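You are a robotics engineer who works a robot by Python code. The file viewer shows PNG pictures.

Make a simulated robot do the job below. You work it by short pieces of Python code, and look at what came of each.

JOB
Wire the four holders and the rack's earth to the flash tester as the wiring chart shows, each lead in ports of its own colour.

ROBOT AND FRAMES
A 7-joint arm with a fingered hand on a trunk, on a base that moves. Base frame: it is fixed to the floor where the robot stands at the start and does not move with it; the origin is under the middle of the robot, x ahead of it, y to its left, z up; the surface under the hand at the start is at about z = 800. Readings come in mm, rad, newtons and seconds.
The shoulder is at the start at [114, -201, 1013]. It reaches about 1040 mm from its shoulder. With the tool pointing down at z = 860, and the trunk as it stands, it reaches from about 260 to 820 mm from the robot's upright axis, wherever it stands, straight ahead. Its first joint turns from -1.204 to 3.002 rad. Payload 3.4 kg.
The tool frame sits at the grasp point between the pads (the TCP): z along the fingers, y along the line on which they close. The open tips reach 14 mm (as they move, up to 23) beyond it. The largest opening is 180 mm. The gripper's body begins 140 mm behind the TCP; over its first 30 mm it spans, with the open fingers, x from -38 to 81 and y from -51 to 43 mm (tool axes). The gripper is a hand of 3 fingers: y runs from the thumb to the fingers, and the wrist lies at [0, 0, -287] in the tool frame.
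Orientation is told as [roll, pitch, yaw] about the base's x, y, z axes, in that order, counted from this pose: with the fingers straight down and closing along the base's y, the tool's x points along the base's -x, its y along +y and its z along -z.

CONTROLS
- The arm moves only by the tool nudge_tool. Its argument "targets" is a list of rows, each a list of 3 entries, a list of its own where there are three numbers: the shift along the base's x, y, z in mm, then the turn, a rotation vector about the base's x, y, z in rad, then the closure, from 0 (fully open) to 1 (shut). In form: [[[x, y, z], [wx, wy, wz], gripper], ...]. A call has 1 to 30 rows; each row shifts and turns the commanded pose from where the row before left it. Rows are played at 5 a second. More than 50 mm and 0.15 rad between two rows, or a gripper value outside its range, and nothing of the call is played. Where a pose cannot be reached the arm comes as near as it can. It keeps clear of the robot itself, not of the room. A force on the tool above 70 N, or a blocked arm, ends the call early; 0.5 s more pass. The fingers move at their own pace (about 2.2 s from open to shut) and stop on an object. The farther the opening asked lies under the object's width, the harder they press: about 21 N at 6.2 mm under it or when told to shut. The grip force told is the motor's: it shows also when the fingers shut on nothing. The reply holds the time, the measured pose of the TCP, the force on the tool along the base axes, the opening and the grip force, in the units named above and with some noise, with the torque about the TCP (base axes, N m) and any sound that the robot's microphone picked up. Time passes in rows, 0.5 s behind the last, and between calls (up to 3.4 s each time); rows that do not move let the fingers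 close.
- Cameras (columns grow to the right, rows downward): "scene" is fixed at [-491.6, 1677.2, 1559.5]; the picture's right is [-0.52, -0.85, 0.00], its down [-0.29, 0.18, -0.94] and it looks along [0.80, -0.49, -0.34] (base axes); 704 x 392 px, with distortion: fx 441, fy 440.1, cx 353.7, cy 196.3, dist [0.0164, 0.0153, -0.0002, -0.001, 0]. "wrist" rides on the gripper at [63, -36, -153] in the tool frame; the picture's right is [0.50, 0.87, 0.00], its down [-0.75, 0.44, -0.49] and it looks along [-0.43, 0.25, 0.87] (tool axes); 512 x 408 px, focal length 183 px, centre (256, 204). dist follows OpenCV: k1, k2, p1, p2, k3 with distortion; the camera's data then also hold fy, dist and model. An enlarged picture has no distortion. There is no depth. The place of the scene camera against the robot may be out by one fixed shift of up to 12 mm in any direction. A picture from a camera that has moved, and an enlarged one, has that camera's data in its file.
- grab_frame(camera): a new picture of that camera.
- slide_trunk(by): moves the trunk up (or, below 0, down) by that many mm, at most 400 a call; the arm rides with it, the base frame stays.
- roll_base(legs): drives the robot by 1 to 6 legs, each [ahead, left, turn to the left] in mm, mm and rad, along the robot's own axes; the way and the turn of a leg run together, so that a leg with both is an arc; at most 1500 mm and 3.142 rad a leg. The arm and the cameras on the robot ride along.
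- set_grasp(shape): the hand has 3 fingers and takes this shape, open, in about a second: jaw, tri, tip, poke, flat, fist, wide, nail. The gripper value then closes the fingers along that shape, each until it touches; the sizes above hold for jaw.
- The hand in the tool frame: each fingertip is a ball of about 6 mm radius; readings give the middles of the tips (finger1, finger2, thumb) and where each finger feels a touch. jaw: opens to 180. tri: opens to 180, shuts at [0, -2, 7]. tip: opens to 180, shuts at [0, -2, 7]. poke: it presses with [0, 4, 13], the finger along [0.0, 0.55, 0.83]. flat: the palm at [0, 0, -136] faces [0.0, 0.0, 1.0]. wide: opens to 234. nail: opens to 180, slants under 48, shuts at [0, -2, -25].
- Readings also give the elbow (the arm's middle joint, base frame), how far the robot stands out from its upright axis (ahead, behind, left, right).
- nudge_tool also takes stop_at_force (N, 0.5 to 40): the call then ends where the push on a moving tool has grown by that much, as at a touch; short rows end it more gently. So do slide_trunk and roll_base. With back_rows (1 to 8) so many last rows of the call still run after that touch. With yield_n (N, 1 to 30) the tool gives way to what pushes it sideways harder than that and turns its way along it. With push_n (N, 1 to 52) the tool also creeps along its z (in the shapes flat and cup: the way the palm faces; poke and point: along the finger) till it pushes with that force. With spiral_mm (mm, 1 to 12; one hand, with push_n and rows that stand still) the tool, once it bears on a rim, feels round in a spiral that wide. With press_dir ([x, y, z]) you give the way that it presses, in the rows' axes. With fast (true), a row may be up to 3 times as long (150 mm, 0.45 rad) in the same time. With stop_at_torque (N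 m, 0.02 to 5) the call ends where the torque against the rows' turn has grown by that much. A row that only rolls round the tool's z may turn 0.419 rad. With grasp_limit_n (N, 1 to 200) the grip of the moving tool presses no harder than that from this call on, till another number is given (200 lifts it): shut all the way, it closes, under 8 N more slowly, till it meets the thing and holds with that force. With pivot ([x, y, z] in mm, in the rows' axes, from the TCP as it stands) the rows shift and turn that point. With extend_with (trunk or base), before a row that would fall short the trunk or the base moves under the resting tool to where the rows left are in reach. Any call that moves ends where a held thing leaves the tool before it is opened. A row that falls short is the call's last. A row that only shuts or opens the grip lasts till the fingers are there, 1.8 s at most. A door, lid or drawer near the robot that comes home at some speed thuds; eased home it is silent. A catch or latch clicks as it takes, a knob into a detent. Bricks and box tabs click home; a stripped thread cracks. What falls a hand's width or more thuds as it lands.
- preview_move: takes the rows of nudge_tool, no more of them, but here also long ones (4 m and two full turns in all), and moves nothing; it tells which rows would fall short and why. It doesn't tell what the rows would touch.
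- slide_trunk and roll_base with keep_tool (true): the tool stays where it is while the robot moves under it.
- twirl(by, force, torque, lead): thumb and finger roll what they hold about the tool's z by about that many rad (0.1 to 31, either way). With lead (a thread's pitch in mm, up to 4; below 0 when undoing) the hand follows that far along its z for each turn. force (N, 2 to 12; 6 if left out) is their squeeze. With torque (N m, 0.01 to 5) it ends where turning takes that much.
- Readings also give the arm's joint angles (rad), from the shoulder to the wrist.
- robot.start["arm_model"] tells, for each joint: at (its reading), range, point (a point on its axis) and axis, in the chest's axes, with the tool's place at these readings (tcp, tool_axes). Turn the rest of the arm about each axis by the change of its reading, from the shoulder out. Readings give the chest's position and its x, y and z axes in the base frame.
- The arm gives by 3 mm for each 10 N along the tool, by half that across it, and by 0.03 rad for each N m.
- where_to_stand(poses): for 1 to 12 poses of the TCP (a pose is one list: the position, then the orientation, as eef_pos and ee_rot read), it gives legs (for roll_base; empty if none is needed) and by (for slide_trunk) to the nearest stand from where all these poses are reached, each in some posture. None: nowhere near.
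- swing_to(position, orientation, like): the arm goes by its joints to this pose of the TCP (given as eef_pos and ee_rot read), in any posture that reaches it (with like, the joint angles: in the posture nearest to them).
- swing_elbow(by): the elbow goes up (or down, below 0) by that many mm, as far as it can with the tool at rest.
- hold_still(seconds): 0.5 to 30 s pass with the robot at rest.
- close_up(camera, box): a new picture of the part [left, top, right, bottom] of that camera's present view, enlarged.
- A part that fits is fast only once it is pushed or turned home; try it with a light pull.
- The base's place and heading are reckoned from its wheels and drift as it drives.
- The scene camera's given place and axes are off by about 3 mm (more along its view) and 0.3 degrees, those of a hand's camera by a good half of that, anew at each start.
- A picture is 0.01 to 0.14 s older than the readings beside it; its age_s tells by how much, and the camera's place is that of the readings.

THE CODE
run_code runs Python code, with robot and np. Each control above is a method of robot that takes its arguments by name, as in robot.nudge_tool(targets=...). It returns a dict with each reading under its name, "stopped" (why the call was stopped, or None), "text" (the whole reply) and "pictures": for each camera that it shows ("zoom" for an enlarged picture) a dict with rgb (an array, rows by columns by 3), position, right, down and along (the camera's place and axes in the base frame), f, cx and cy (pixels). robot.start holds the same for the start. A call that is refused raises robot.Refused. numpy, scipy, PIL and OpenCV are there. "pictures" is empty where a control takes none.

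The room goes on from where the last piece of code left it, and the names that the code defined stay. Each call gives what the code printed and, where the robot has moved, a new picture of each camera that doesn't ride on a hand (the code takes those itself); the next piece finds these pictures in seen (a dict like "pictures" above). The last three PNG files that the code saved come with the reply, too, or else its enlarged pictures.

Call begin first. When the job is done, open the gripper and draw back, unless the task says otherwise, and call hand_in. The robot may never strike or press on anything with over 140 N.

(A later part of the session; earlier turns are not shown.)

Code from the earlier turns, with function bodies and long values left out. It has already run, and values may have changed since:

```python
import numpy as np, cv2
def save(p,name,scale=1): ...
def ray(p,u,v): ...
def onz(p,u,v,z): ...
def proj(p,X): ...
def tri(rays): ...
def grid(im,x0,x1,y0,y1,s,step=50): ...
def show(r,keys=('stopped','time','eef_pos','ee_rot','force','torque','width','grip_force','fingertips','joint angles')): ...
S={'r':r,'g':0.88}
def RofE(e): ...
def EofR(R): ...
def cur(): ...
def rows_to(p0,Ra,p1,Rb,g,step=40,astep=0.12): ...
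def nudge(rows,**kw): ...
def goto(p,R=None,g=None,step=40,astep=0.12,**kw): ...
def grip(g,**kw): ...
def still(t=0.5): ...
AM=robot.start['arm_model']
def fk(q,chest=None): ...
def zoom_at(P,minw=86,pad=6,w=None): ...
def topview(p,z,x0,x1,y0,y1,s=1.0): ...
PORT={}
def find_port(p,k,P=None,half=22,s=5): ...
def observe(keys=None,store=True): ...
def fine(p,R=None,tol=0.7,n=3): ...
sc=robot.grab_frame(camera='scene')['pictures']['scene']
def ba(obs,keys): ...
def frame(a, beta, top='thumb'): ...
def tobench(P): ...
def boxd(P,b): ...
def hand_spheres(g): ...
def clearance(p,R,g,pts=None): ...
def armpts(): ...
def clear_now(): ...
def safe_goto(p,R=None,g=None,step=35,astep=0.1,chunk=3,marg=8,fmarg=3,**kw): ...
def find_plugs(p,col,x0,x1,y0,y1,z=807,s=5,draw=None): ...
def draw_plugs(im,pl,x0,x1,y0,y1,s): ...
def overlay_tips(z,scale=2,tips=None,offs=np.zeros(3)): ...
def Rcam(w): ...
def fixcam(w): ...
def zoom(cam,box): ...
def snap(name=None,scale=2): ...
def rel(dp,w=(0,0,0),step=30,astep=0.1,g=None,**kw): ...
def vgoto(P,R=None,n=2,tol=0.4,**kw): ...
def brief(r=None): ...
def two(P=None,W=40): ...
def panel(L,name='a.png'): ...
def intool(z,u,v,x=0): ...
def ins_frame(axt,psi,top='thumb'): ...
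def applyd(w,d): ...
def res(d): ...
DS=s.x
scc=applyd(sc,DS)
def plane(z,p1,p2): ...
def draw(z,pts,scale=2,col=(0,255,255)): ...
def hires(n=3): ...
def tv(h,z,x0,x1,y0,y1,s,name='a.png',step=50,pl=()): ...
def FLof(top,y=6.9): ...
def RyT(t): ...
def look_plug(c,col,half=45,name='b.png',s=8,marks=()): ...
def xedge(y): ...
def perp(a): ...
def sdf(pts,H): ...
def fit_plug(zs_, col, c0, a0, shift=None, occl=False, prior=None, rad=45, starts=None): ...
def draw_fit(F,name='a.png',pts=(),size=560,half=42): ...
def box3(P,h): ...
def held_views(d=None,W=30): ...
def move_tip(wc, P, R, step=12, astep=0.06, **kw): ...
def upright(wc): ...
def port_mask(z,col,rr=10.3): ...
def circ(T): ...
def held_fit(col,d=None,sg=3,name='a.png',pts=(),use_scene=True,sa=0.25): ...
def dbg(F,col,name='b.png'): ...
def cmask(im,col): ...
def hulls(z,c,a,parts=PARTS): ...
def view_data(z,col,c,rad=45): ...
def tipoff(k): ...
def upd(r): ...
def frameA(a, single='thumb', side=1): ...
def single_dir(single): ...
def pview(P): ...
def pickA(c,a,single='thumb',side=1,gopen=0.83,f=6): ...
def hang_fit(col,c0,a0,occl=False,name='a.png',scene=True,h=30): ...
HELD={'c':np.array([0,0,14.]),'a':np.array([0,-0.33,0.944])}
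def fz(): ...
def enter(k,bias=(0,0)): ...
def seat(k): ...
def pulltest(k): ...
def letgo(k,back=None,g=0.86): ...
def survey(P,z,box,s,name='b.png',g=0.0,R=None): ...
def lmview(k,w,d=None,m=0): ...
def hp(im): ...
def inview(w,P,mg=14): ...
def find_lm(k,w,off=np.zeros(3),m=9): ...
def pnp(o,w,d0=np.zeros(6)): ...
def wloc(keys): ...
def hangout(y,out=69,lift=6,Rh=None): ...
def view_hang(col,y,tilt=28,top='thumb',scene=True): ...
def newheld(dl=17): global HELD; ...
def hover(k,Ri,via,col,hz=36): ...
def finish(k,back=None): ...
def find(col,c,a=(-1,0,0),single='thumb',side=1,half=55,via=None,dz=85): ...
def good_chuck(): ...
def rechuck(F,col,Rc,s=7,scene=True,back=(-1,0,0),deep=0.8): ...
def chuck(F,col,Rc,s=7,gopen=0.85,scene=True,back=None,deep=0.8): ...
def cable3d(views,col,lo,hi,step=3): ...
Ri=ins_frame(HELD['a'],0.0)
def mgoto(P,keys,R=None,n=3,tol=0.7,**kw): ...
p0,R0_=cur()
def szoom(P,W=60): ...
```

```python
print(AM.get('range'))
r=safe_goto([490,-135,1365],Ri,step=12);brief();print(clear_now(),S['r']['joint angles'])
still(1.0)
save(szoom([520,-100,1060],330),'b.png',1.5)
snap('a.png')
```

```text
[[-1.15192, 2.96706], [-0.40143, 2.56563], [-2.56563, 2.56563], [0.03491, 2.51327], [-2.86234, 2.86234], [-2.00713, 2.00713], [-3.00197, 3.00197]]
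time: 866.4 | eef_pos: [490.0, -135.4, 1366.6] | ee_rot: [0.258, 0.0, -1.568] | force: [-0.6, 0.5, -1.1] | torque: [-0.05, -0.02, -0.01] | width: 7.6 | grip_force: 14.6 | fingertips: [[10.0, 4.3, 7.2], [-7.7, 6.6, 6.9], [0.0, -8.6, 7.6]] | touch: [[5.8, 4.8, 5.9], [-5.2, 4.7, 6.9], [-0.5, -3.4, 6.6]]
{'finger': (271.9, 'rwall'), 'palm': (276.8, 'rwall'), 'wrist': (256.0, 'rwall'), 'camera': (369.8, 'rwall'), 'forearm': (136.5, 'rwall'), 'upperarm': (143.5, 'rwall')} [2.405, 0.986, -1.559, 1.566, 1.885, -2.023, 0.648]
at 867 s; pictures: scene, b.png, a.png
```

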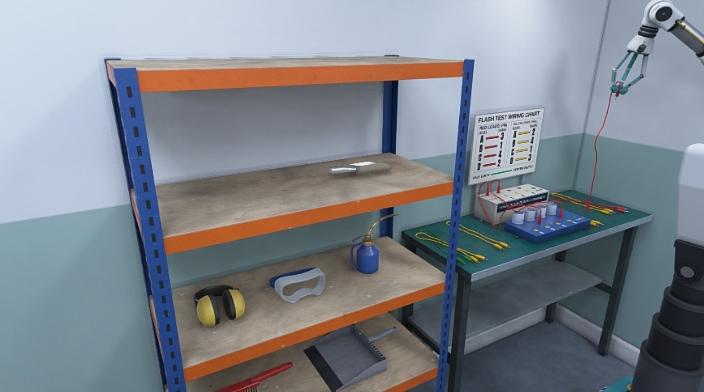

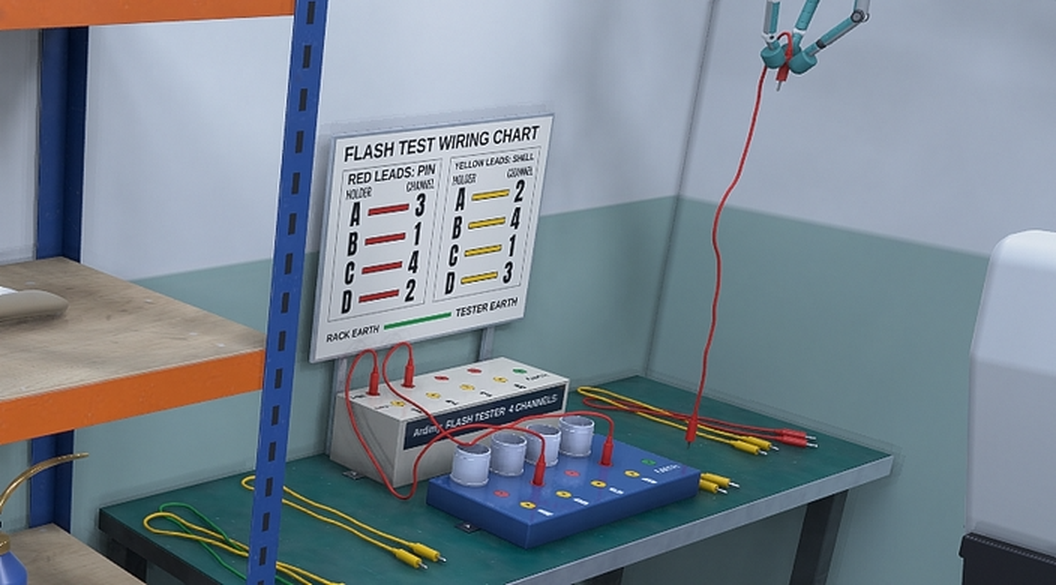

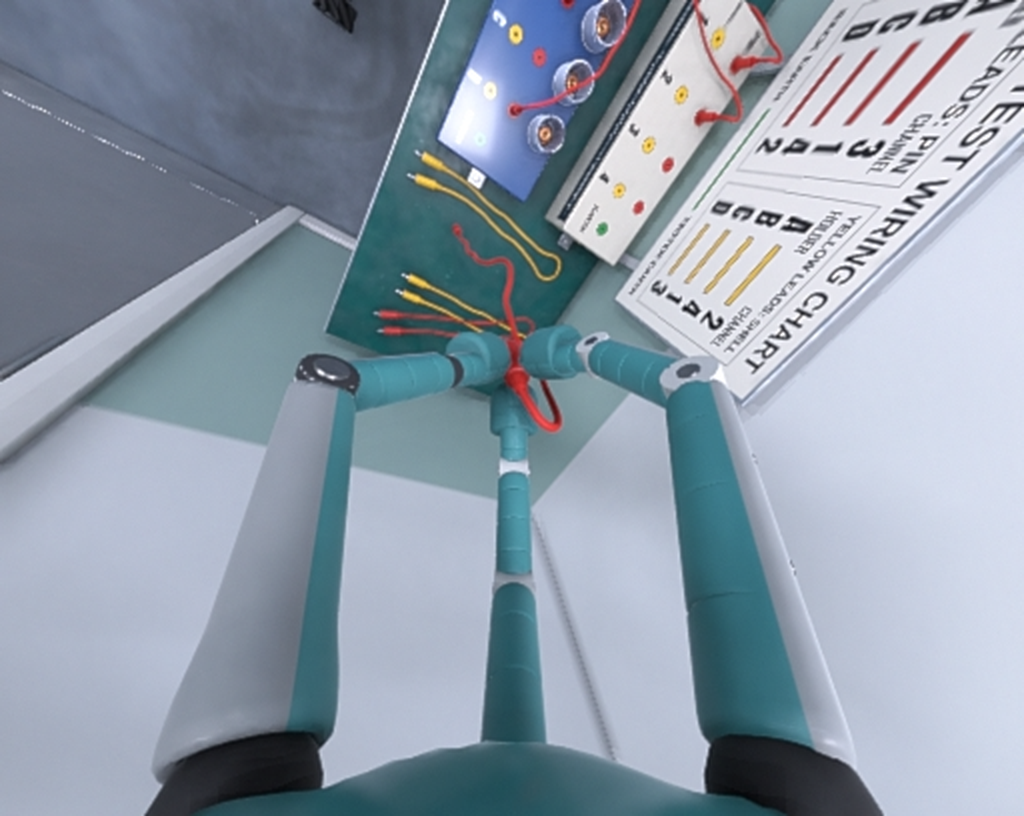

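```python
zs=szoom([520,-100,1060],330);w=snap()
Pd=tri([ray(zs,692/1.5,430/1.5),ray(w,456/2,230/2)]);print(Pd,cur()[0])
Pd=Pd[0] if isinstance(Pd,tuple) else Pd
off=np.array(Pd)-cur()[0];print(off)
tgt=np.array([xedge(-70)-35,-70,Pd[2]])-off;print(tgt)
r=safe_goto(tgt,Ri,step=8,chunk=15);brief();print(clear_now(),S['r']['joint angles']);still(1.5)
save(szoom([520,-100,1060],330),'b.png',1.5)
snap('a.png')
```

```text
(array([ 530.75547428, -150.76328083,  854.69023671]), [0.27457656824260346, 0.27457656824263393]) [ 490.3 -135.1 1367.1]
[  40.45547428  -15.66328083 -512.40976329]
[ 327.05252572  -54.33671917 1367.1       ]
time: 873.0 | eef_pos: [327.0, -52.9, 1366.3] | ee_rot: [0.262, 0.0, -1.568] | force: [0.9, -0.5, 0.0] | torque: [0.03, -0.04, 0.02] | width: 7.6 | grip_force: 14.7 | fingertips: [[8.1, 5.9, 7.5], [-8.8, 6.3, 7.4], [0.0, -8.6, 7.6]] | touch: [[4.6, 5.7, 6.4], [-5.1, 5.5, 7.9], [0.2, -3.8, 6.4]]
{'finger': (350.4, 'rwall'), 'palm': (355.3, 'rwall'), 'wrist': (334.5, 'rwall'), 'camera': (448.3, 'rwall'), 'forearm': (109.0, 'rwall'), 'upperarm': (116.0, 'rwall')} [2.815, 1.112, -1.71, 2.012, 2.286, -2.009, 1.028]
at 875 s; pictures: scene, b.png, a.png
```

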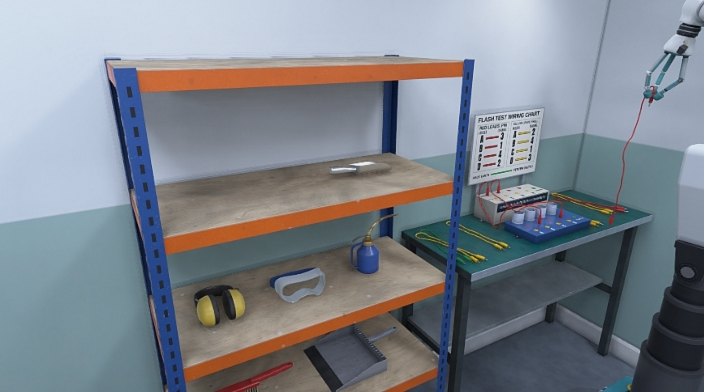

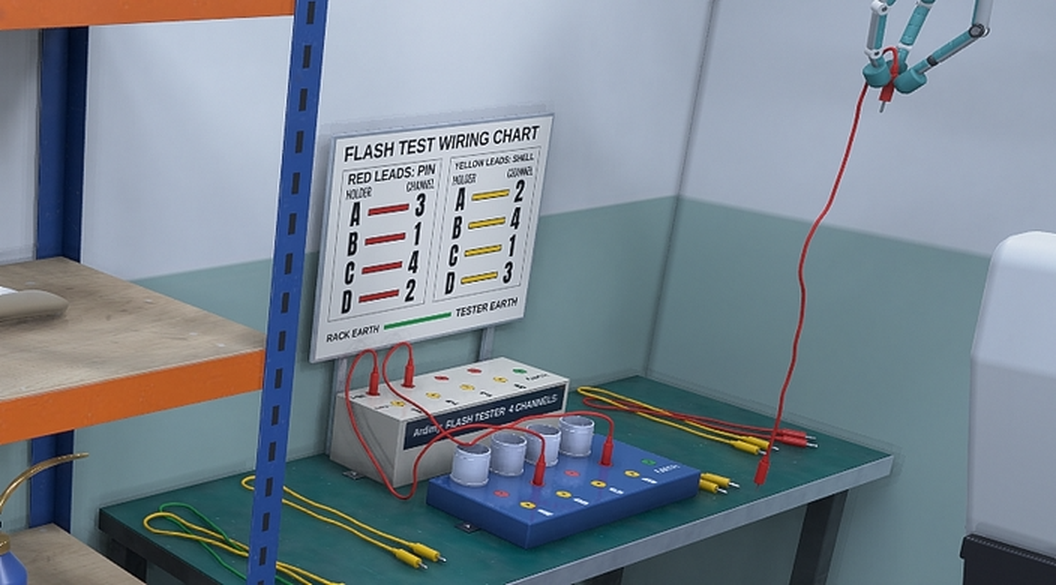

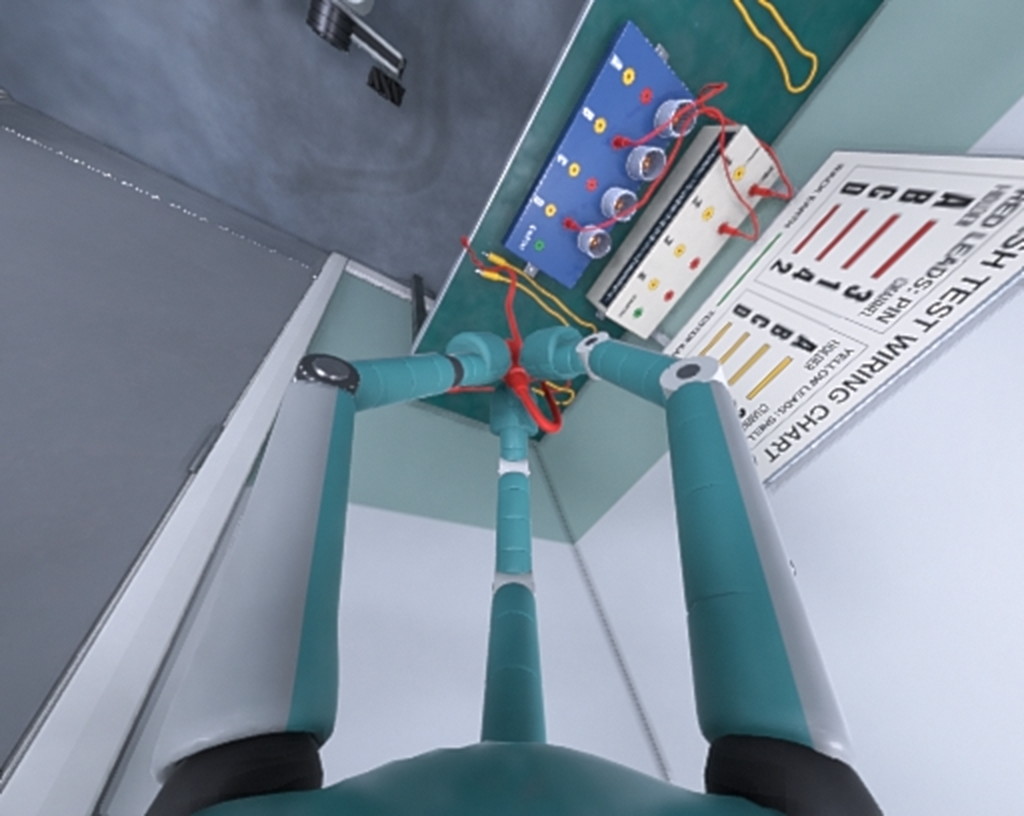

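```python
for P_ in [[335,-54,1231],[450,-30,1225],[560,10,1190],[650,45,1130]]:
    r=safe_goto(P_,Ri,step=12,chunk=10)
    if r is None: break
brief();print(clear_now(),S['r']['joint angles']);still(1.0)
save(szoom([560,0,940],280),'b.png',1.5)
snap('a.png')
```

```text
time: 889.6 | eef_pos: [652.2, 44.1, 1130.1] | ee_rot: [0.26, -0.004, -1.566] | force: [0.1, 0.8, -1.3] | torque: [0.0, 0.01, -0.04] | width: 8.7 | grip_force: 14.6 | fingertips: [[9.1, 4.7, 6.9], [-9.3, 4.7, 7.1], [0.1, -6.7, 5.9]] | touch: [[5.8, 3.7, 5.6], [-6.2, 4.0, 6.0], [-0.1, -4.1, 7.1]]
{'finger': (127.1, 'chart'), 'palm': (142.1, 'chart'), 'wrist': (176.2, 'backwall'), 'camera': (204.7, 'chart'), 'forearm': (187.9, 'backwall'), 'upperarm': (232.4, 'rwall')} [2.121, 0.688, -1.888, 1.618, 1.752, -1.41, 0.876]
at 891 s; pictures: scene, b.png, a.png
```

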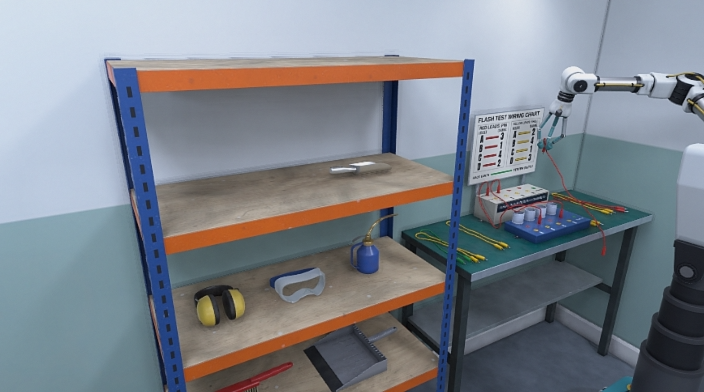

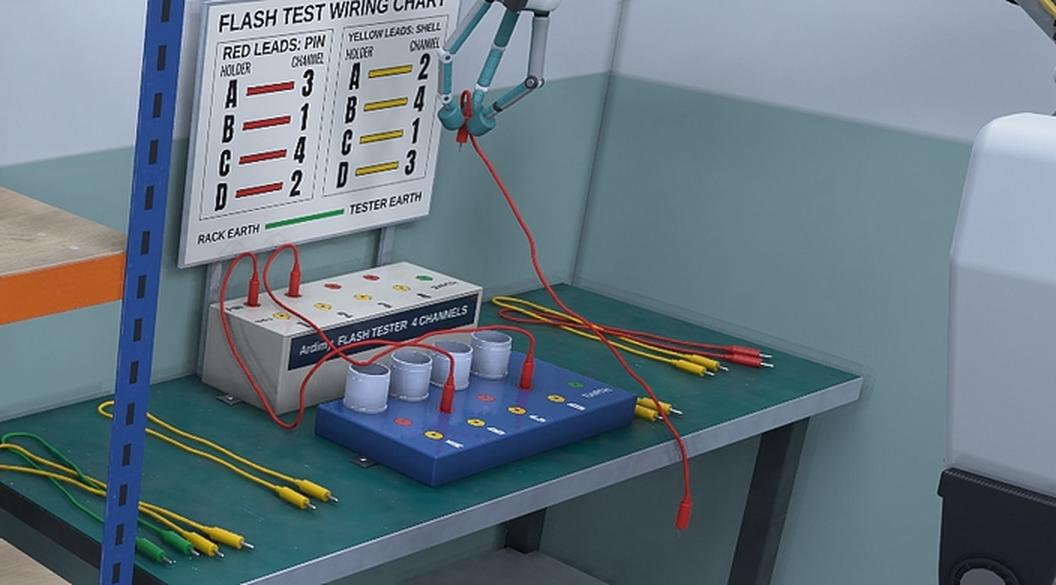

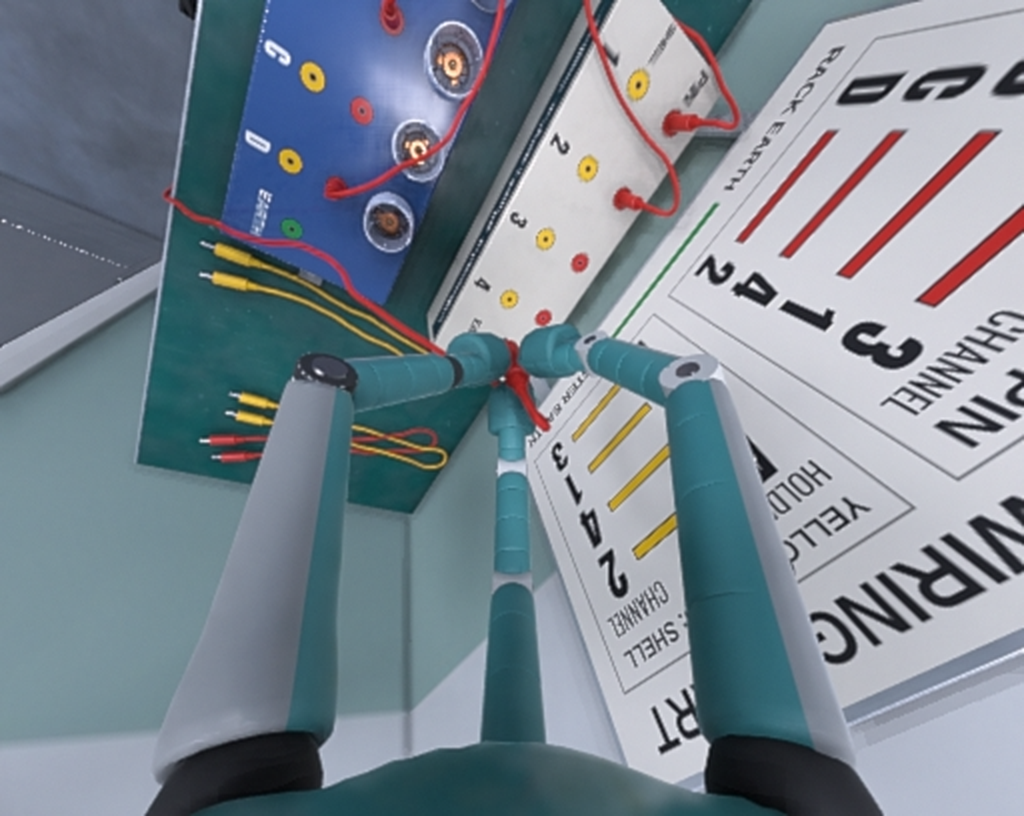

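```python
k='tR3'
F=hover(k,Ri,[[715,75,1075]],'R')
```

```text
time: 897.6 | eef_pos: [765.3, 89.3, 982.5] | ee_rot: [0.257, -0.004, -1.575] | force: [0.3, 0.1, -0.2] | mean force: [-0.1, 0.16, -0.18] | torque: [0.02, 0.02, 0.01] | width: 8.8 | grip_force: 14.6 | fingertips: [[9.1, 4.7, 6.9], [-9.3, 4.7, 7.1], [0.1, -6.7, 5.9]] | touch: [[6.0, 3.9, 5.6], [-6.2, 3.7, 6.3], [0.0, -4.4, 6.4]]
{'finger': (15.3, 'chart'), 'palm': (27.4, 'chart'), 'wrist': (38.4, 'chart'), 'camera': (91.2, 'chart'), 'forearm': (50.1, 'chart'), 'upperarm': (339.5, 'rwall')}
[-4.75e-01 -2.42e+00  2.03e-01 -1.00e-03  0.00e+00 -1.00e-03] (6, 0.16)
held c [ 0.65  0.29 14.23] a [ 0.006 -0.181  0.983] tip [ 0.81 -4.97 42.75] circ [-0.1  2.7] world a [ 0.072  0.003 -0.997] sh [ 0.47 -0.69 -0.12] [(135, 647), (138, 399)]
tip-port [ 3.4 -0.7 36.3]
at 898 s; pictures: scene, a.png, b.png
```

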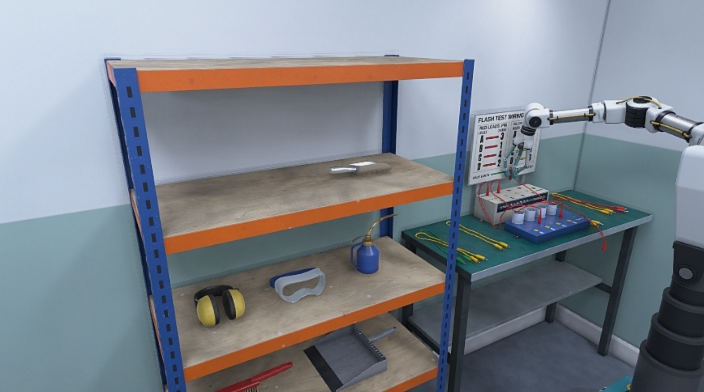

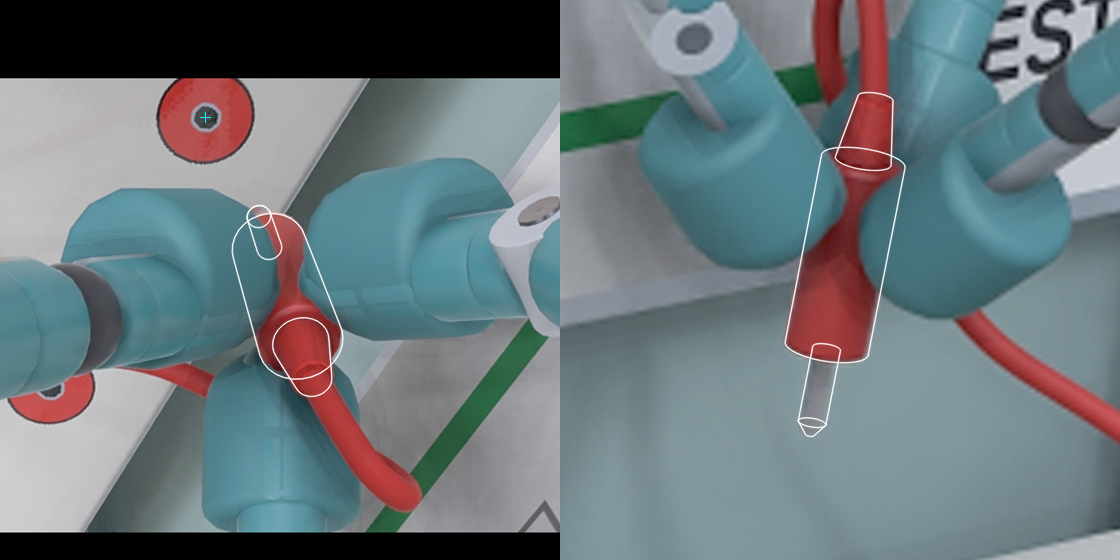

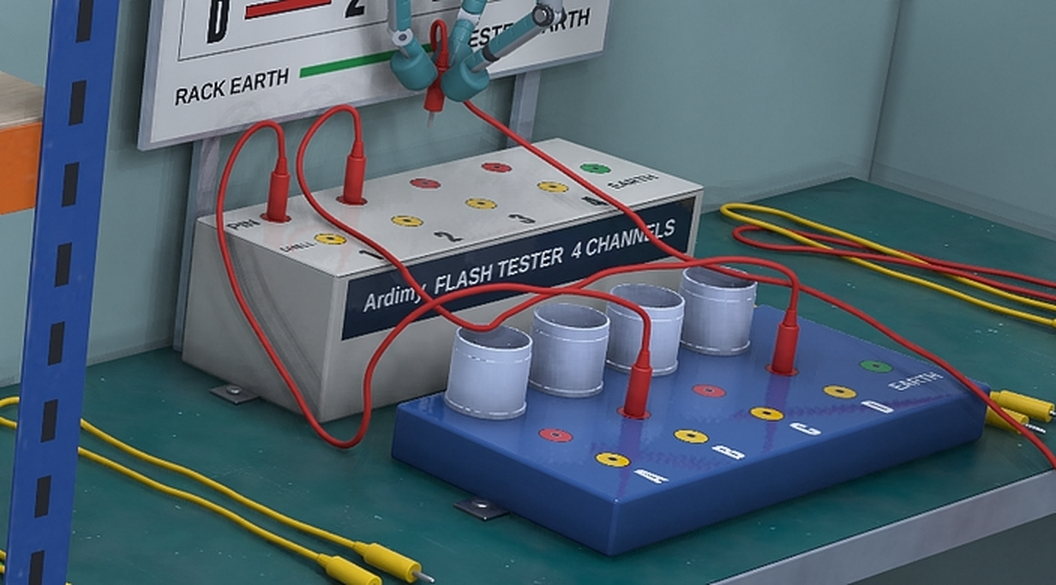

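```python
ok=finish('tR3');print(clear_now())
```

```text
hover [0.38 0.13 3.  ] (6, 0.09) tilt 4.1
STOP: stopped in row 10: the force on the tool changed by as much as was ask
enter [-0.56 -0.01 -5.49] (6, 0.17) f 0.5
NOTE: heard: snap
seat [(np.float64(-6.2), 3.8), (np.float64(-9.1), 4.0), (np.float64(-9.9), 6.1), (np.float64(-10.6), 8.3), (np.float64(-11.5), 10.3), (np.float64(-12.3), 12.3), (np.float64(-15.9), 9.3), (np.float64(-16.1), 11.8), (np.float64(-16.5), 15.0)] [  0.3  -0.4 -16.5]
time: 918.7 | eef_pos: [765.5, 90.7, 929.4] | ee_rot: [0.193, -0.006, -1.575] | force: [-0.9, 0.0, 15.6] | mean force: [-1.2, 0.12, 14.96] | torque: [0.01, -0.01, -0.01] | width: 9.1 | grip_force: 20.8 | fingertips: [[9.2, 4.7, 5.6], [-7.0, 5.1, 5.4], [0.7, -7.2, 6.2]] | touch: [[6.3, 4.0, 6.2], [-6.5, 4.2, 5.7], [0.7, -3.7, 5.6]]
pull [11.0, 6.5, 2.9, 1.6, -0.6, -2.0, -5.9] [ -0.   -0.2 -14.5]
holds True
{'finger': (60.7, 'chart'), 'palm': (67.0, 'chart'), 'wrist': (75.3, 'chart'), 'camera': (131.8, 'chart'), 'forearm': (86.3, 'chart'), 'upperarm': (312.3, 'rwall')}
at 937 s; pictures: scene, a.png, b.png
```

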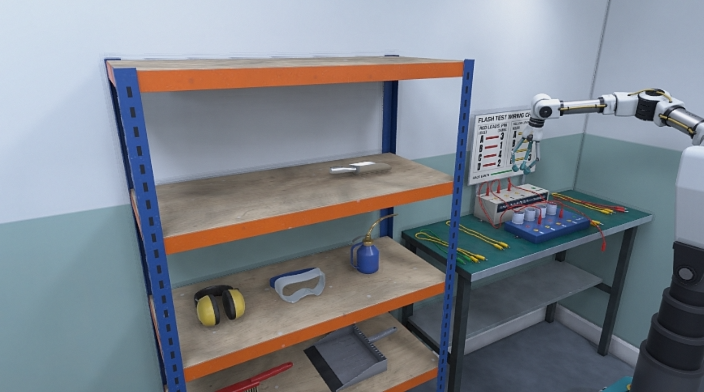

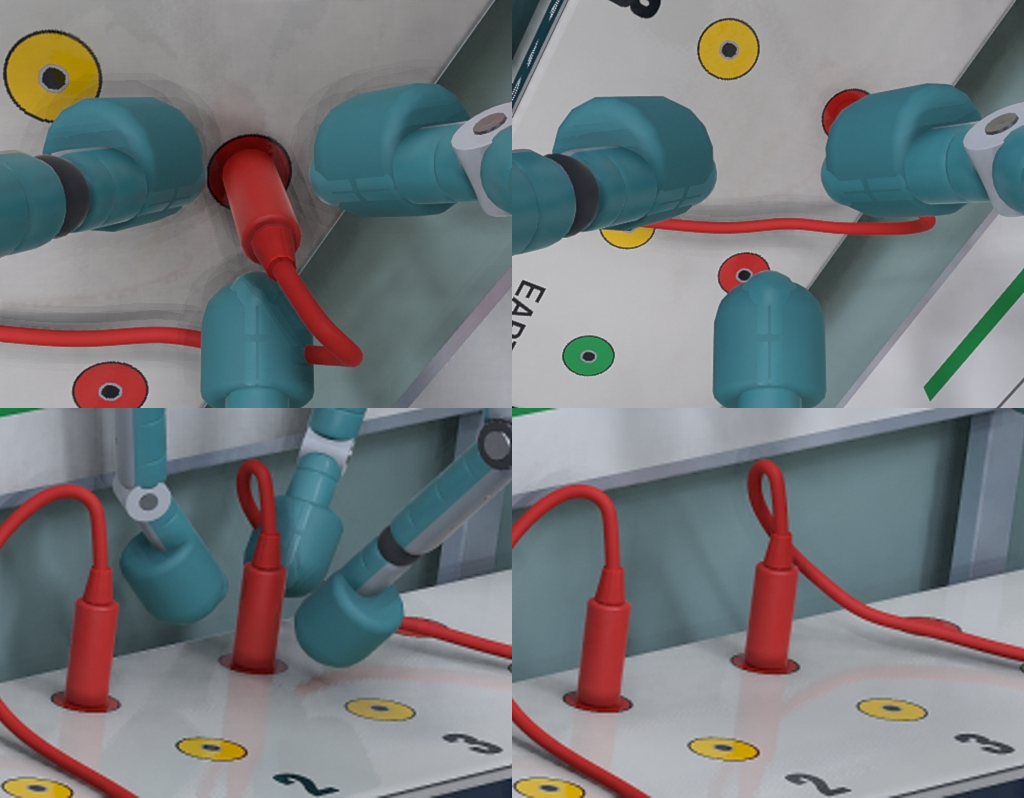

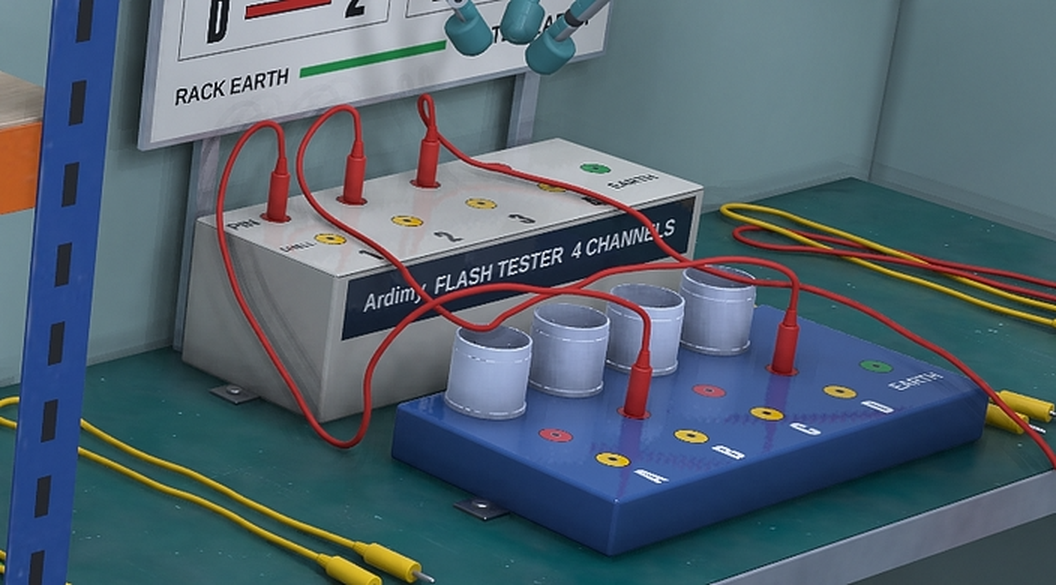

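```python
Rv=frame([-1,0,0],np.radians(-25),'thumb')
safe_goto([600,60,1040],Rv,g=0.6);safe_goto([370,-50,930],Rv)
F=view_hang('R',-55,tilt=25)
save(szoom([420,-50,780],90),'b.png',1.5)
```

```text
PREVIEW would fall short: row 2 (row 2: joint 4 at its end (1 is at the shoulder); short by 103.0 mm and 0.0 rad; another posture of the arm reaches the last pose; with extend_with the robot looks for a place from which the rows are in reach)
fingertips at the last pose, as now bent (base frame): [[392.0, -12.0, 932.0], [392.0, -84.0, 932.0], [335.0, -48.0, 905.0]]
{'finger': (43.3, 'table'), 'palm': (158.7, 'table'), 'wrist': (258.3, 'table'), 'camera': (194.0, 'table'), 'forearm': (267.1, 'table'), 'upperarm': (380.8, 'table')} [-0.108, -0.084, 0.204, 2.515, 0.044, -1.92, -0.204]
hang [385.5 -57.9 733.1] [-0.005  0.008 -1.   ] [ 3.4 -6.7 -0.1] [(177, 260), (318, 416)]
at 949 s; pictures: scene, a.png, b.png
```

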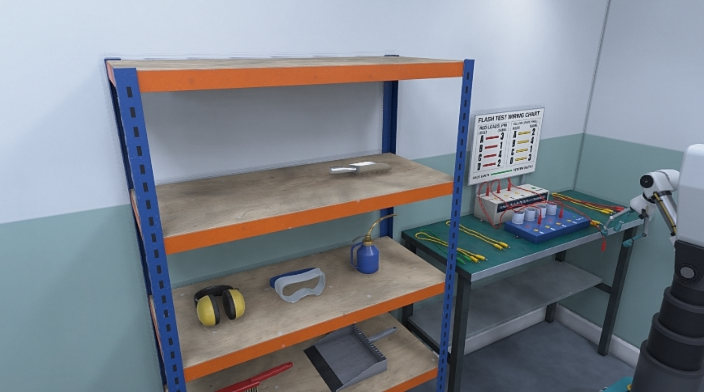

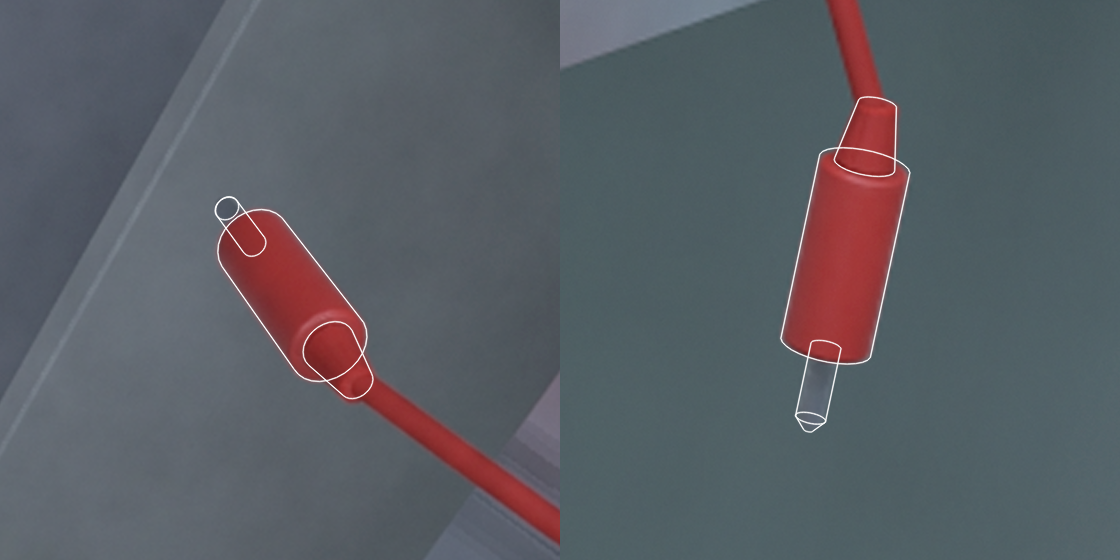

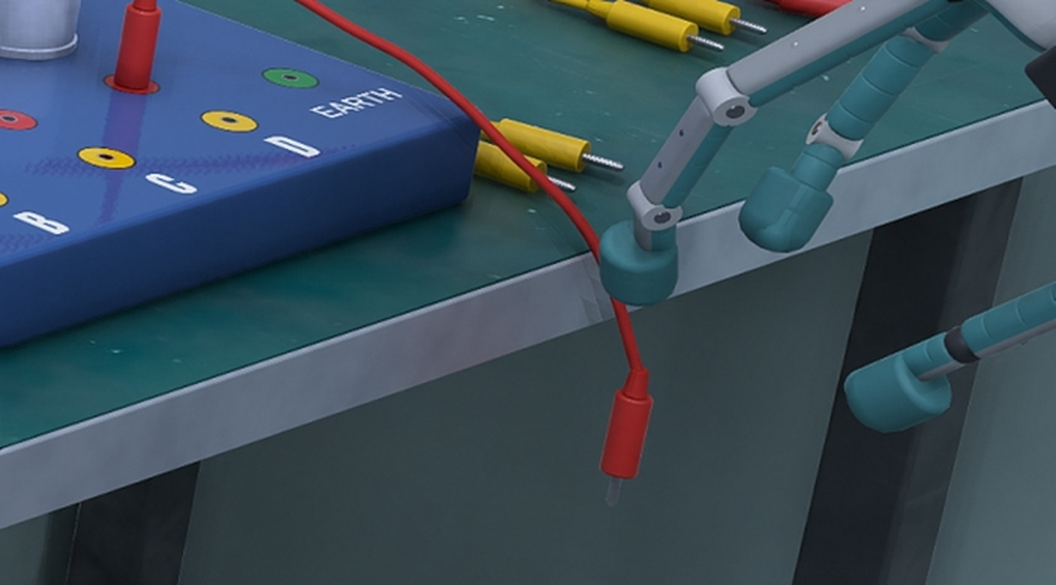

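```python
Rc=frame([-1,0,0],np.radians(-32),'thumb')
F=chuck(F,'R',Rc);print(clear_now(),S['r']['joint angles'])
```

```text
plan {'finger': (4.4, 'table'), 'palm': (86.7, 'table'), 'wrist': (184.7, 'table'), 'camera': (127.9, 'table')}
hang [388.2 -58.2 735.7] [-0.035  0.02  -0.999] [ 5.3 -3.5 -0.1] [(212, 359), (72, 143)]
hang [386.4 -57.2 736.2] [-0.007  0.009 -1.   ] [ 4.1 -3.8 -0.2] [(212, 343), (288, 409)]
at [-0.5  0.1 -0.5]
time: 963.5 | eef_pos: [382.5, -58.1, 750.4] | ee_rot: [0.553, -0.001, -1.571] | force: [-0.9, -0.2, 0.5] | mean force: [0.03, -0.03, 0.08] | torque: [-0.01, 0.02, 0.02] | width: 10.5 | grip_force: 13.9 | fingertips: [[8.4, 4.9, 7.4], [-7.0, 4.4, 6.8], [0.0, -11.2, 6.2]] | touch: [[5.4, 3.1, 6.1], [-5.3, 1.4, 6.1], [-0.3, -6.5, 7.1]]
chuck ok True [ 0.9 -1.4] 9.8
{'finger': (6.4, 'table'), 'palm': (88.6, 'table'), 'wrist': (187.2, 'table'), 'camera': (128.7, 'table'), 'forearm': (197.5, 'table'), 'upperarm': (410.2, 'table')} [-0.183, -0.131, 0.241, 2.332, 0.075, -1.552, -0.269]
at 964 s; pictures: scene, c.png
```

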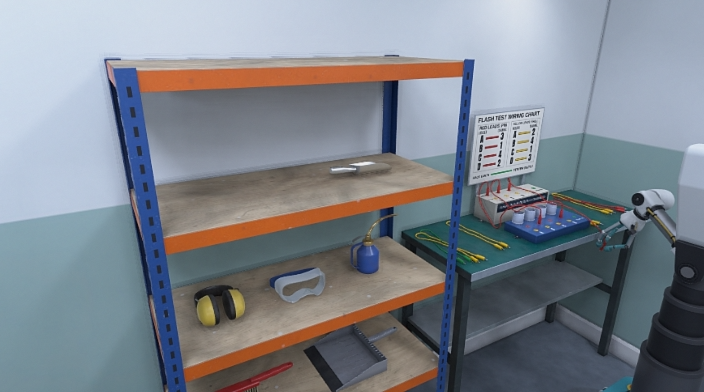

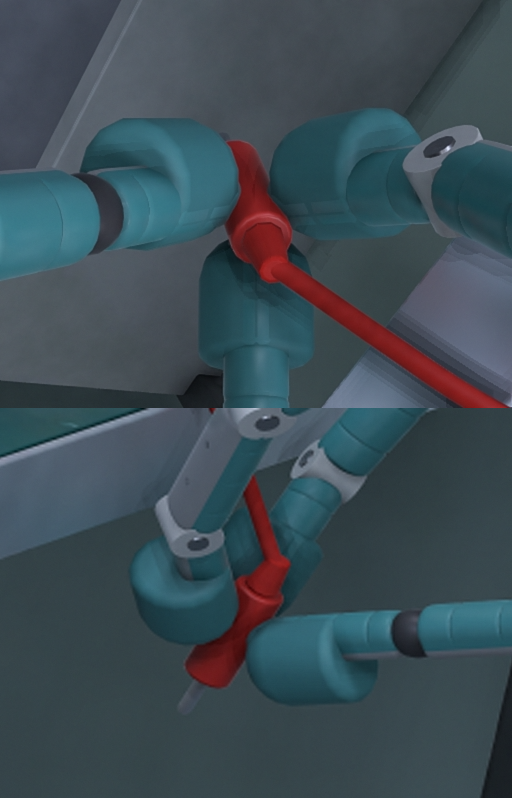

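```python
newheld();Ri=ins_frame(HELD['a'],0.0)
r=rel([-8,0,45],step=10,stop_at_force=3)
k='rRA'
F=hover(k,Ri,[[378,-58,865],[440,-50,940],[490,-30,1060],[500,40,1130],[510,215,1110]],'R');print(S['r']['joint angles'])
```

```text
time: 982.6 | eef_pos: [541.2, 232.5, 916.6] | ee_rot: [0.296, 0.001, -1.574] | force: [0.0, 0.6, 0.4] | mean force: [-0.01, 0.21, -0.4] | torque: [0.02, 0.0, 0.0] | width: 10.5 | grip_force: 14.0 | fingertips: [[8.2, 3.7, 7.1], [-7.0, 4.4, 6.8], [0.0, -11.2, 6.2]] | touch: [[6.1, 1.4, 6.3], [-4.3, 2.1, 6.1], [-0.2, -6.9, 7.7]]
{'finger': (35.5, 'holders'), 'palm': (152.8, 'holders'), 'wrist': (254.3, 'holders'), 'camera': (186.2, 'holders'), 'forearm': (264.6, 'holders'), 'upperarm': (282.2, 'rwall')}
[-8.470e-01 -3.274e+00  7.070e-01 -0.000e+00  0.000e+00 -1.000e-03] (4, 0.13)
held c [ 0.99 -2.31 11.04] a [-0.007 -0.202  0.979] tip [ 0.79 -8.16 39.44] circ [ 0.3 -1.7] world a [ 0.092 -0.004 -0.996] sh [ 0.35 -0.48 -0.12] [(175, 637), (164, 500)]
tip-port [ 1.3 -1.6 39.2]
[1.485, 0.552, -1.592, 2.051, 1.134, -1.525, 1.513]
at 983 s; pictures: scene, a.png, b.png
```

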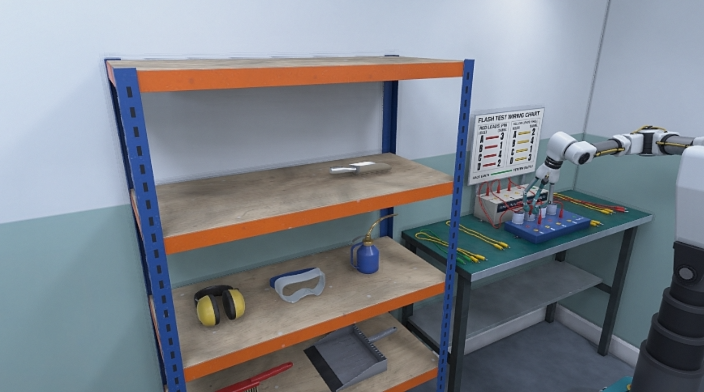

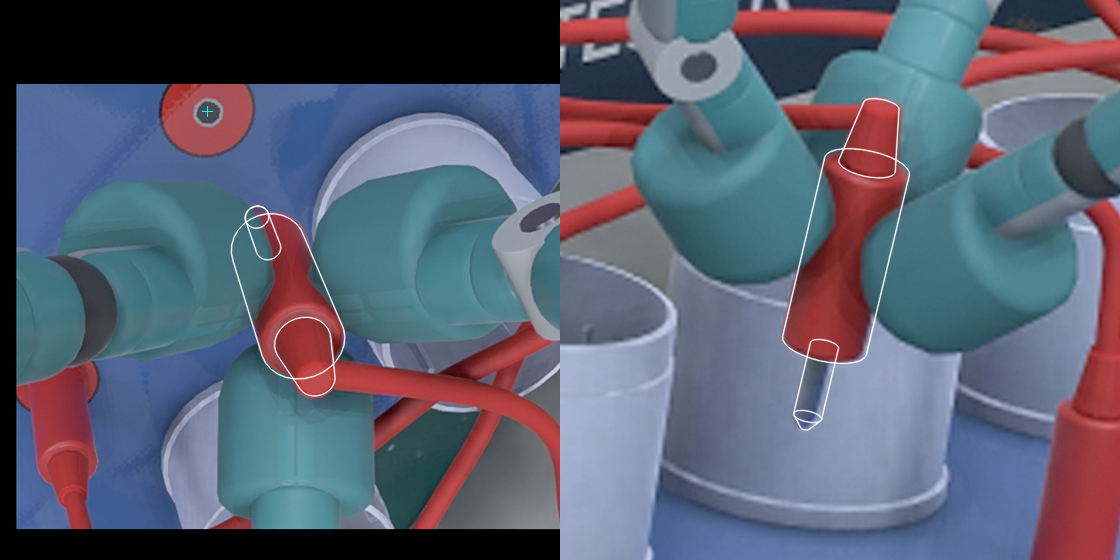

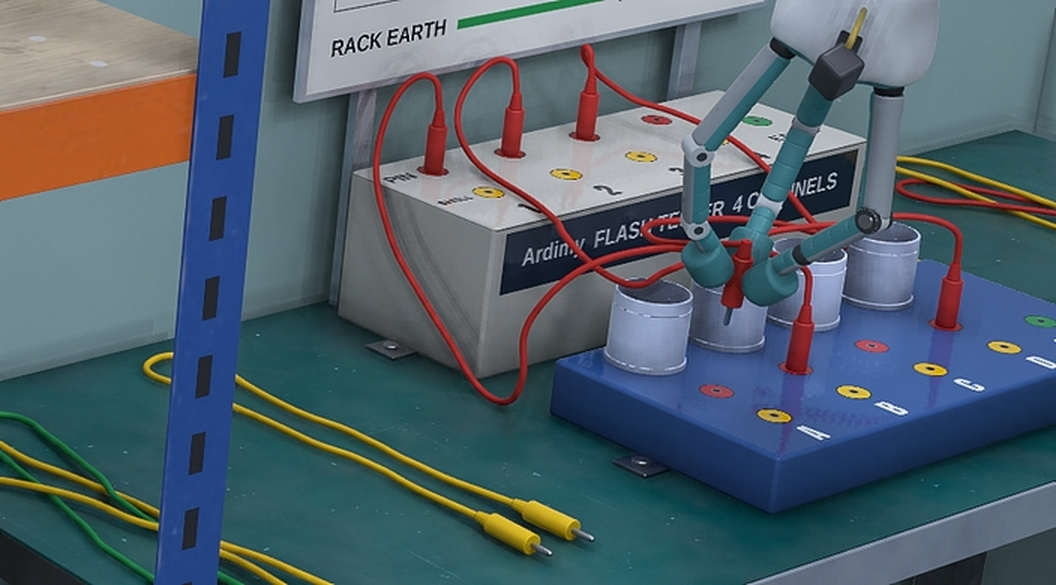

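```python
ok=finish('rRA');print(clear_now())
```

```text
hover [-0.31  0.21  3.02] (3, 0.14) tilt 5.4
STOP: stopped in row 10: the force on the tool changed by as much as was ask
enter [-0.18 -0.38 -5.71] (3, 0.15) f 0.25
NOTE: heard: snap
seat [(np.float64(-6.5), 3.9), (np.float64(-9.8), 3.8), (np.float64(-10.2), 6.0), (np.float64(-11.3), 8.5), (np.float64(-12.2), 11.1), (np.float64(-13.0), 13.7), (np.float64(-16.6), 11.6), (np.float64(-16.9), 12.8), (np.float64(-17.2), 16.8)] [  0.3   0.2 -17.2]
time: 1002.2 | eef_pos: [541.9, 231.0, 862.1] | ee_rot: [0.213, 0.006, -1.575] | force: [-2.3, -1.5, 17.1] | mean force: [-1.68, -2.3, 16.8] | torque: [-0.03, -0.03, 0.0] | width: 11.9 | grip_force: 21.0 | fingertips: [[7.7, 4.1, 5.8], [-6.1, 4.8, 5.4], [-0.2, -9.1, 5.2]] | touch: [[5.1, 3.9, 5.9], [-3.8, 3.5, 5.4], [0.4, -6.1, 6.1]]
pull [12.4, 8.6, 2.9, 0.9, -1.9, -4.0] [ -0.1  -0.1 -15.3]
holds True
{'finger': (89.9, 'holders'), 'palm': (201.1, 'holders'), 'wrist': (300.3, 'holders'), 'camera': (238.6, 'rack'), 'forearm': (267.8, 'rwall'), 'upperarm': (274.8, 'rwall')}
at 1020 s; pictures: scene, a.png, b.png
```

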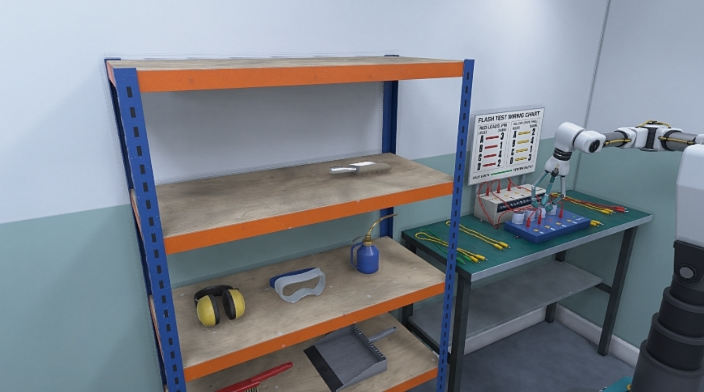

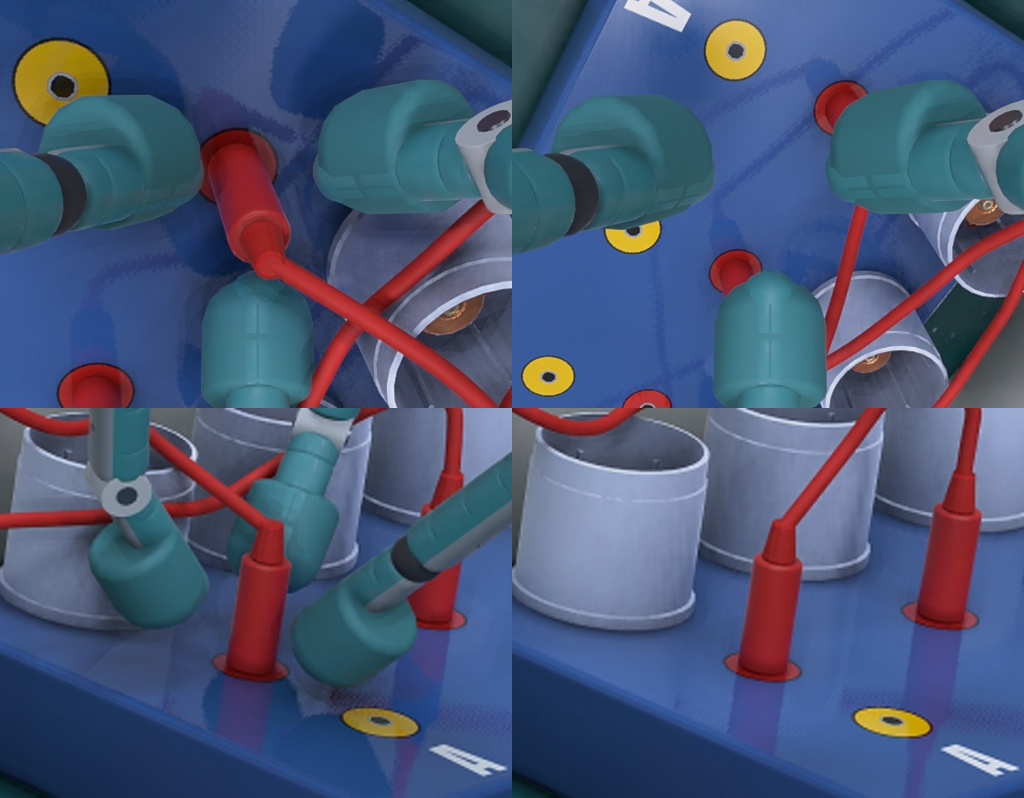

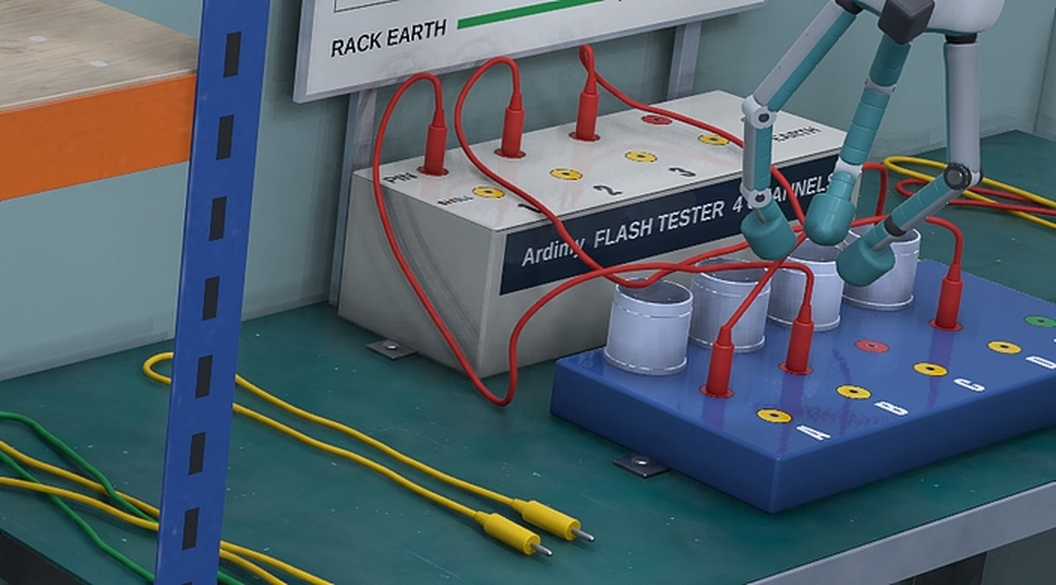

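```python
snap('a.png')
r=rel([-30,0,10],step=8,stop_at_force=2);still(0.5)
save(szoom([600,130,900],110),'b.png',1.5)
snap('c.png')
```

```text
at 1022 s; pictures: scene, a.png, b.png, c.png
```

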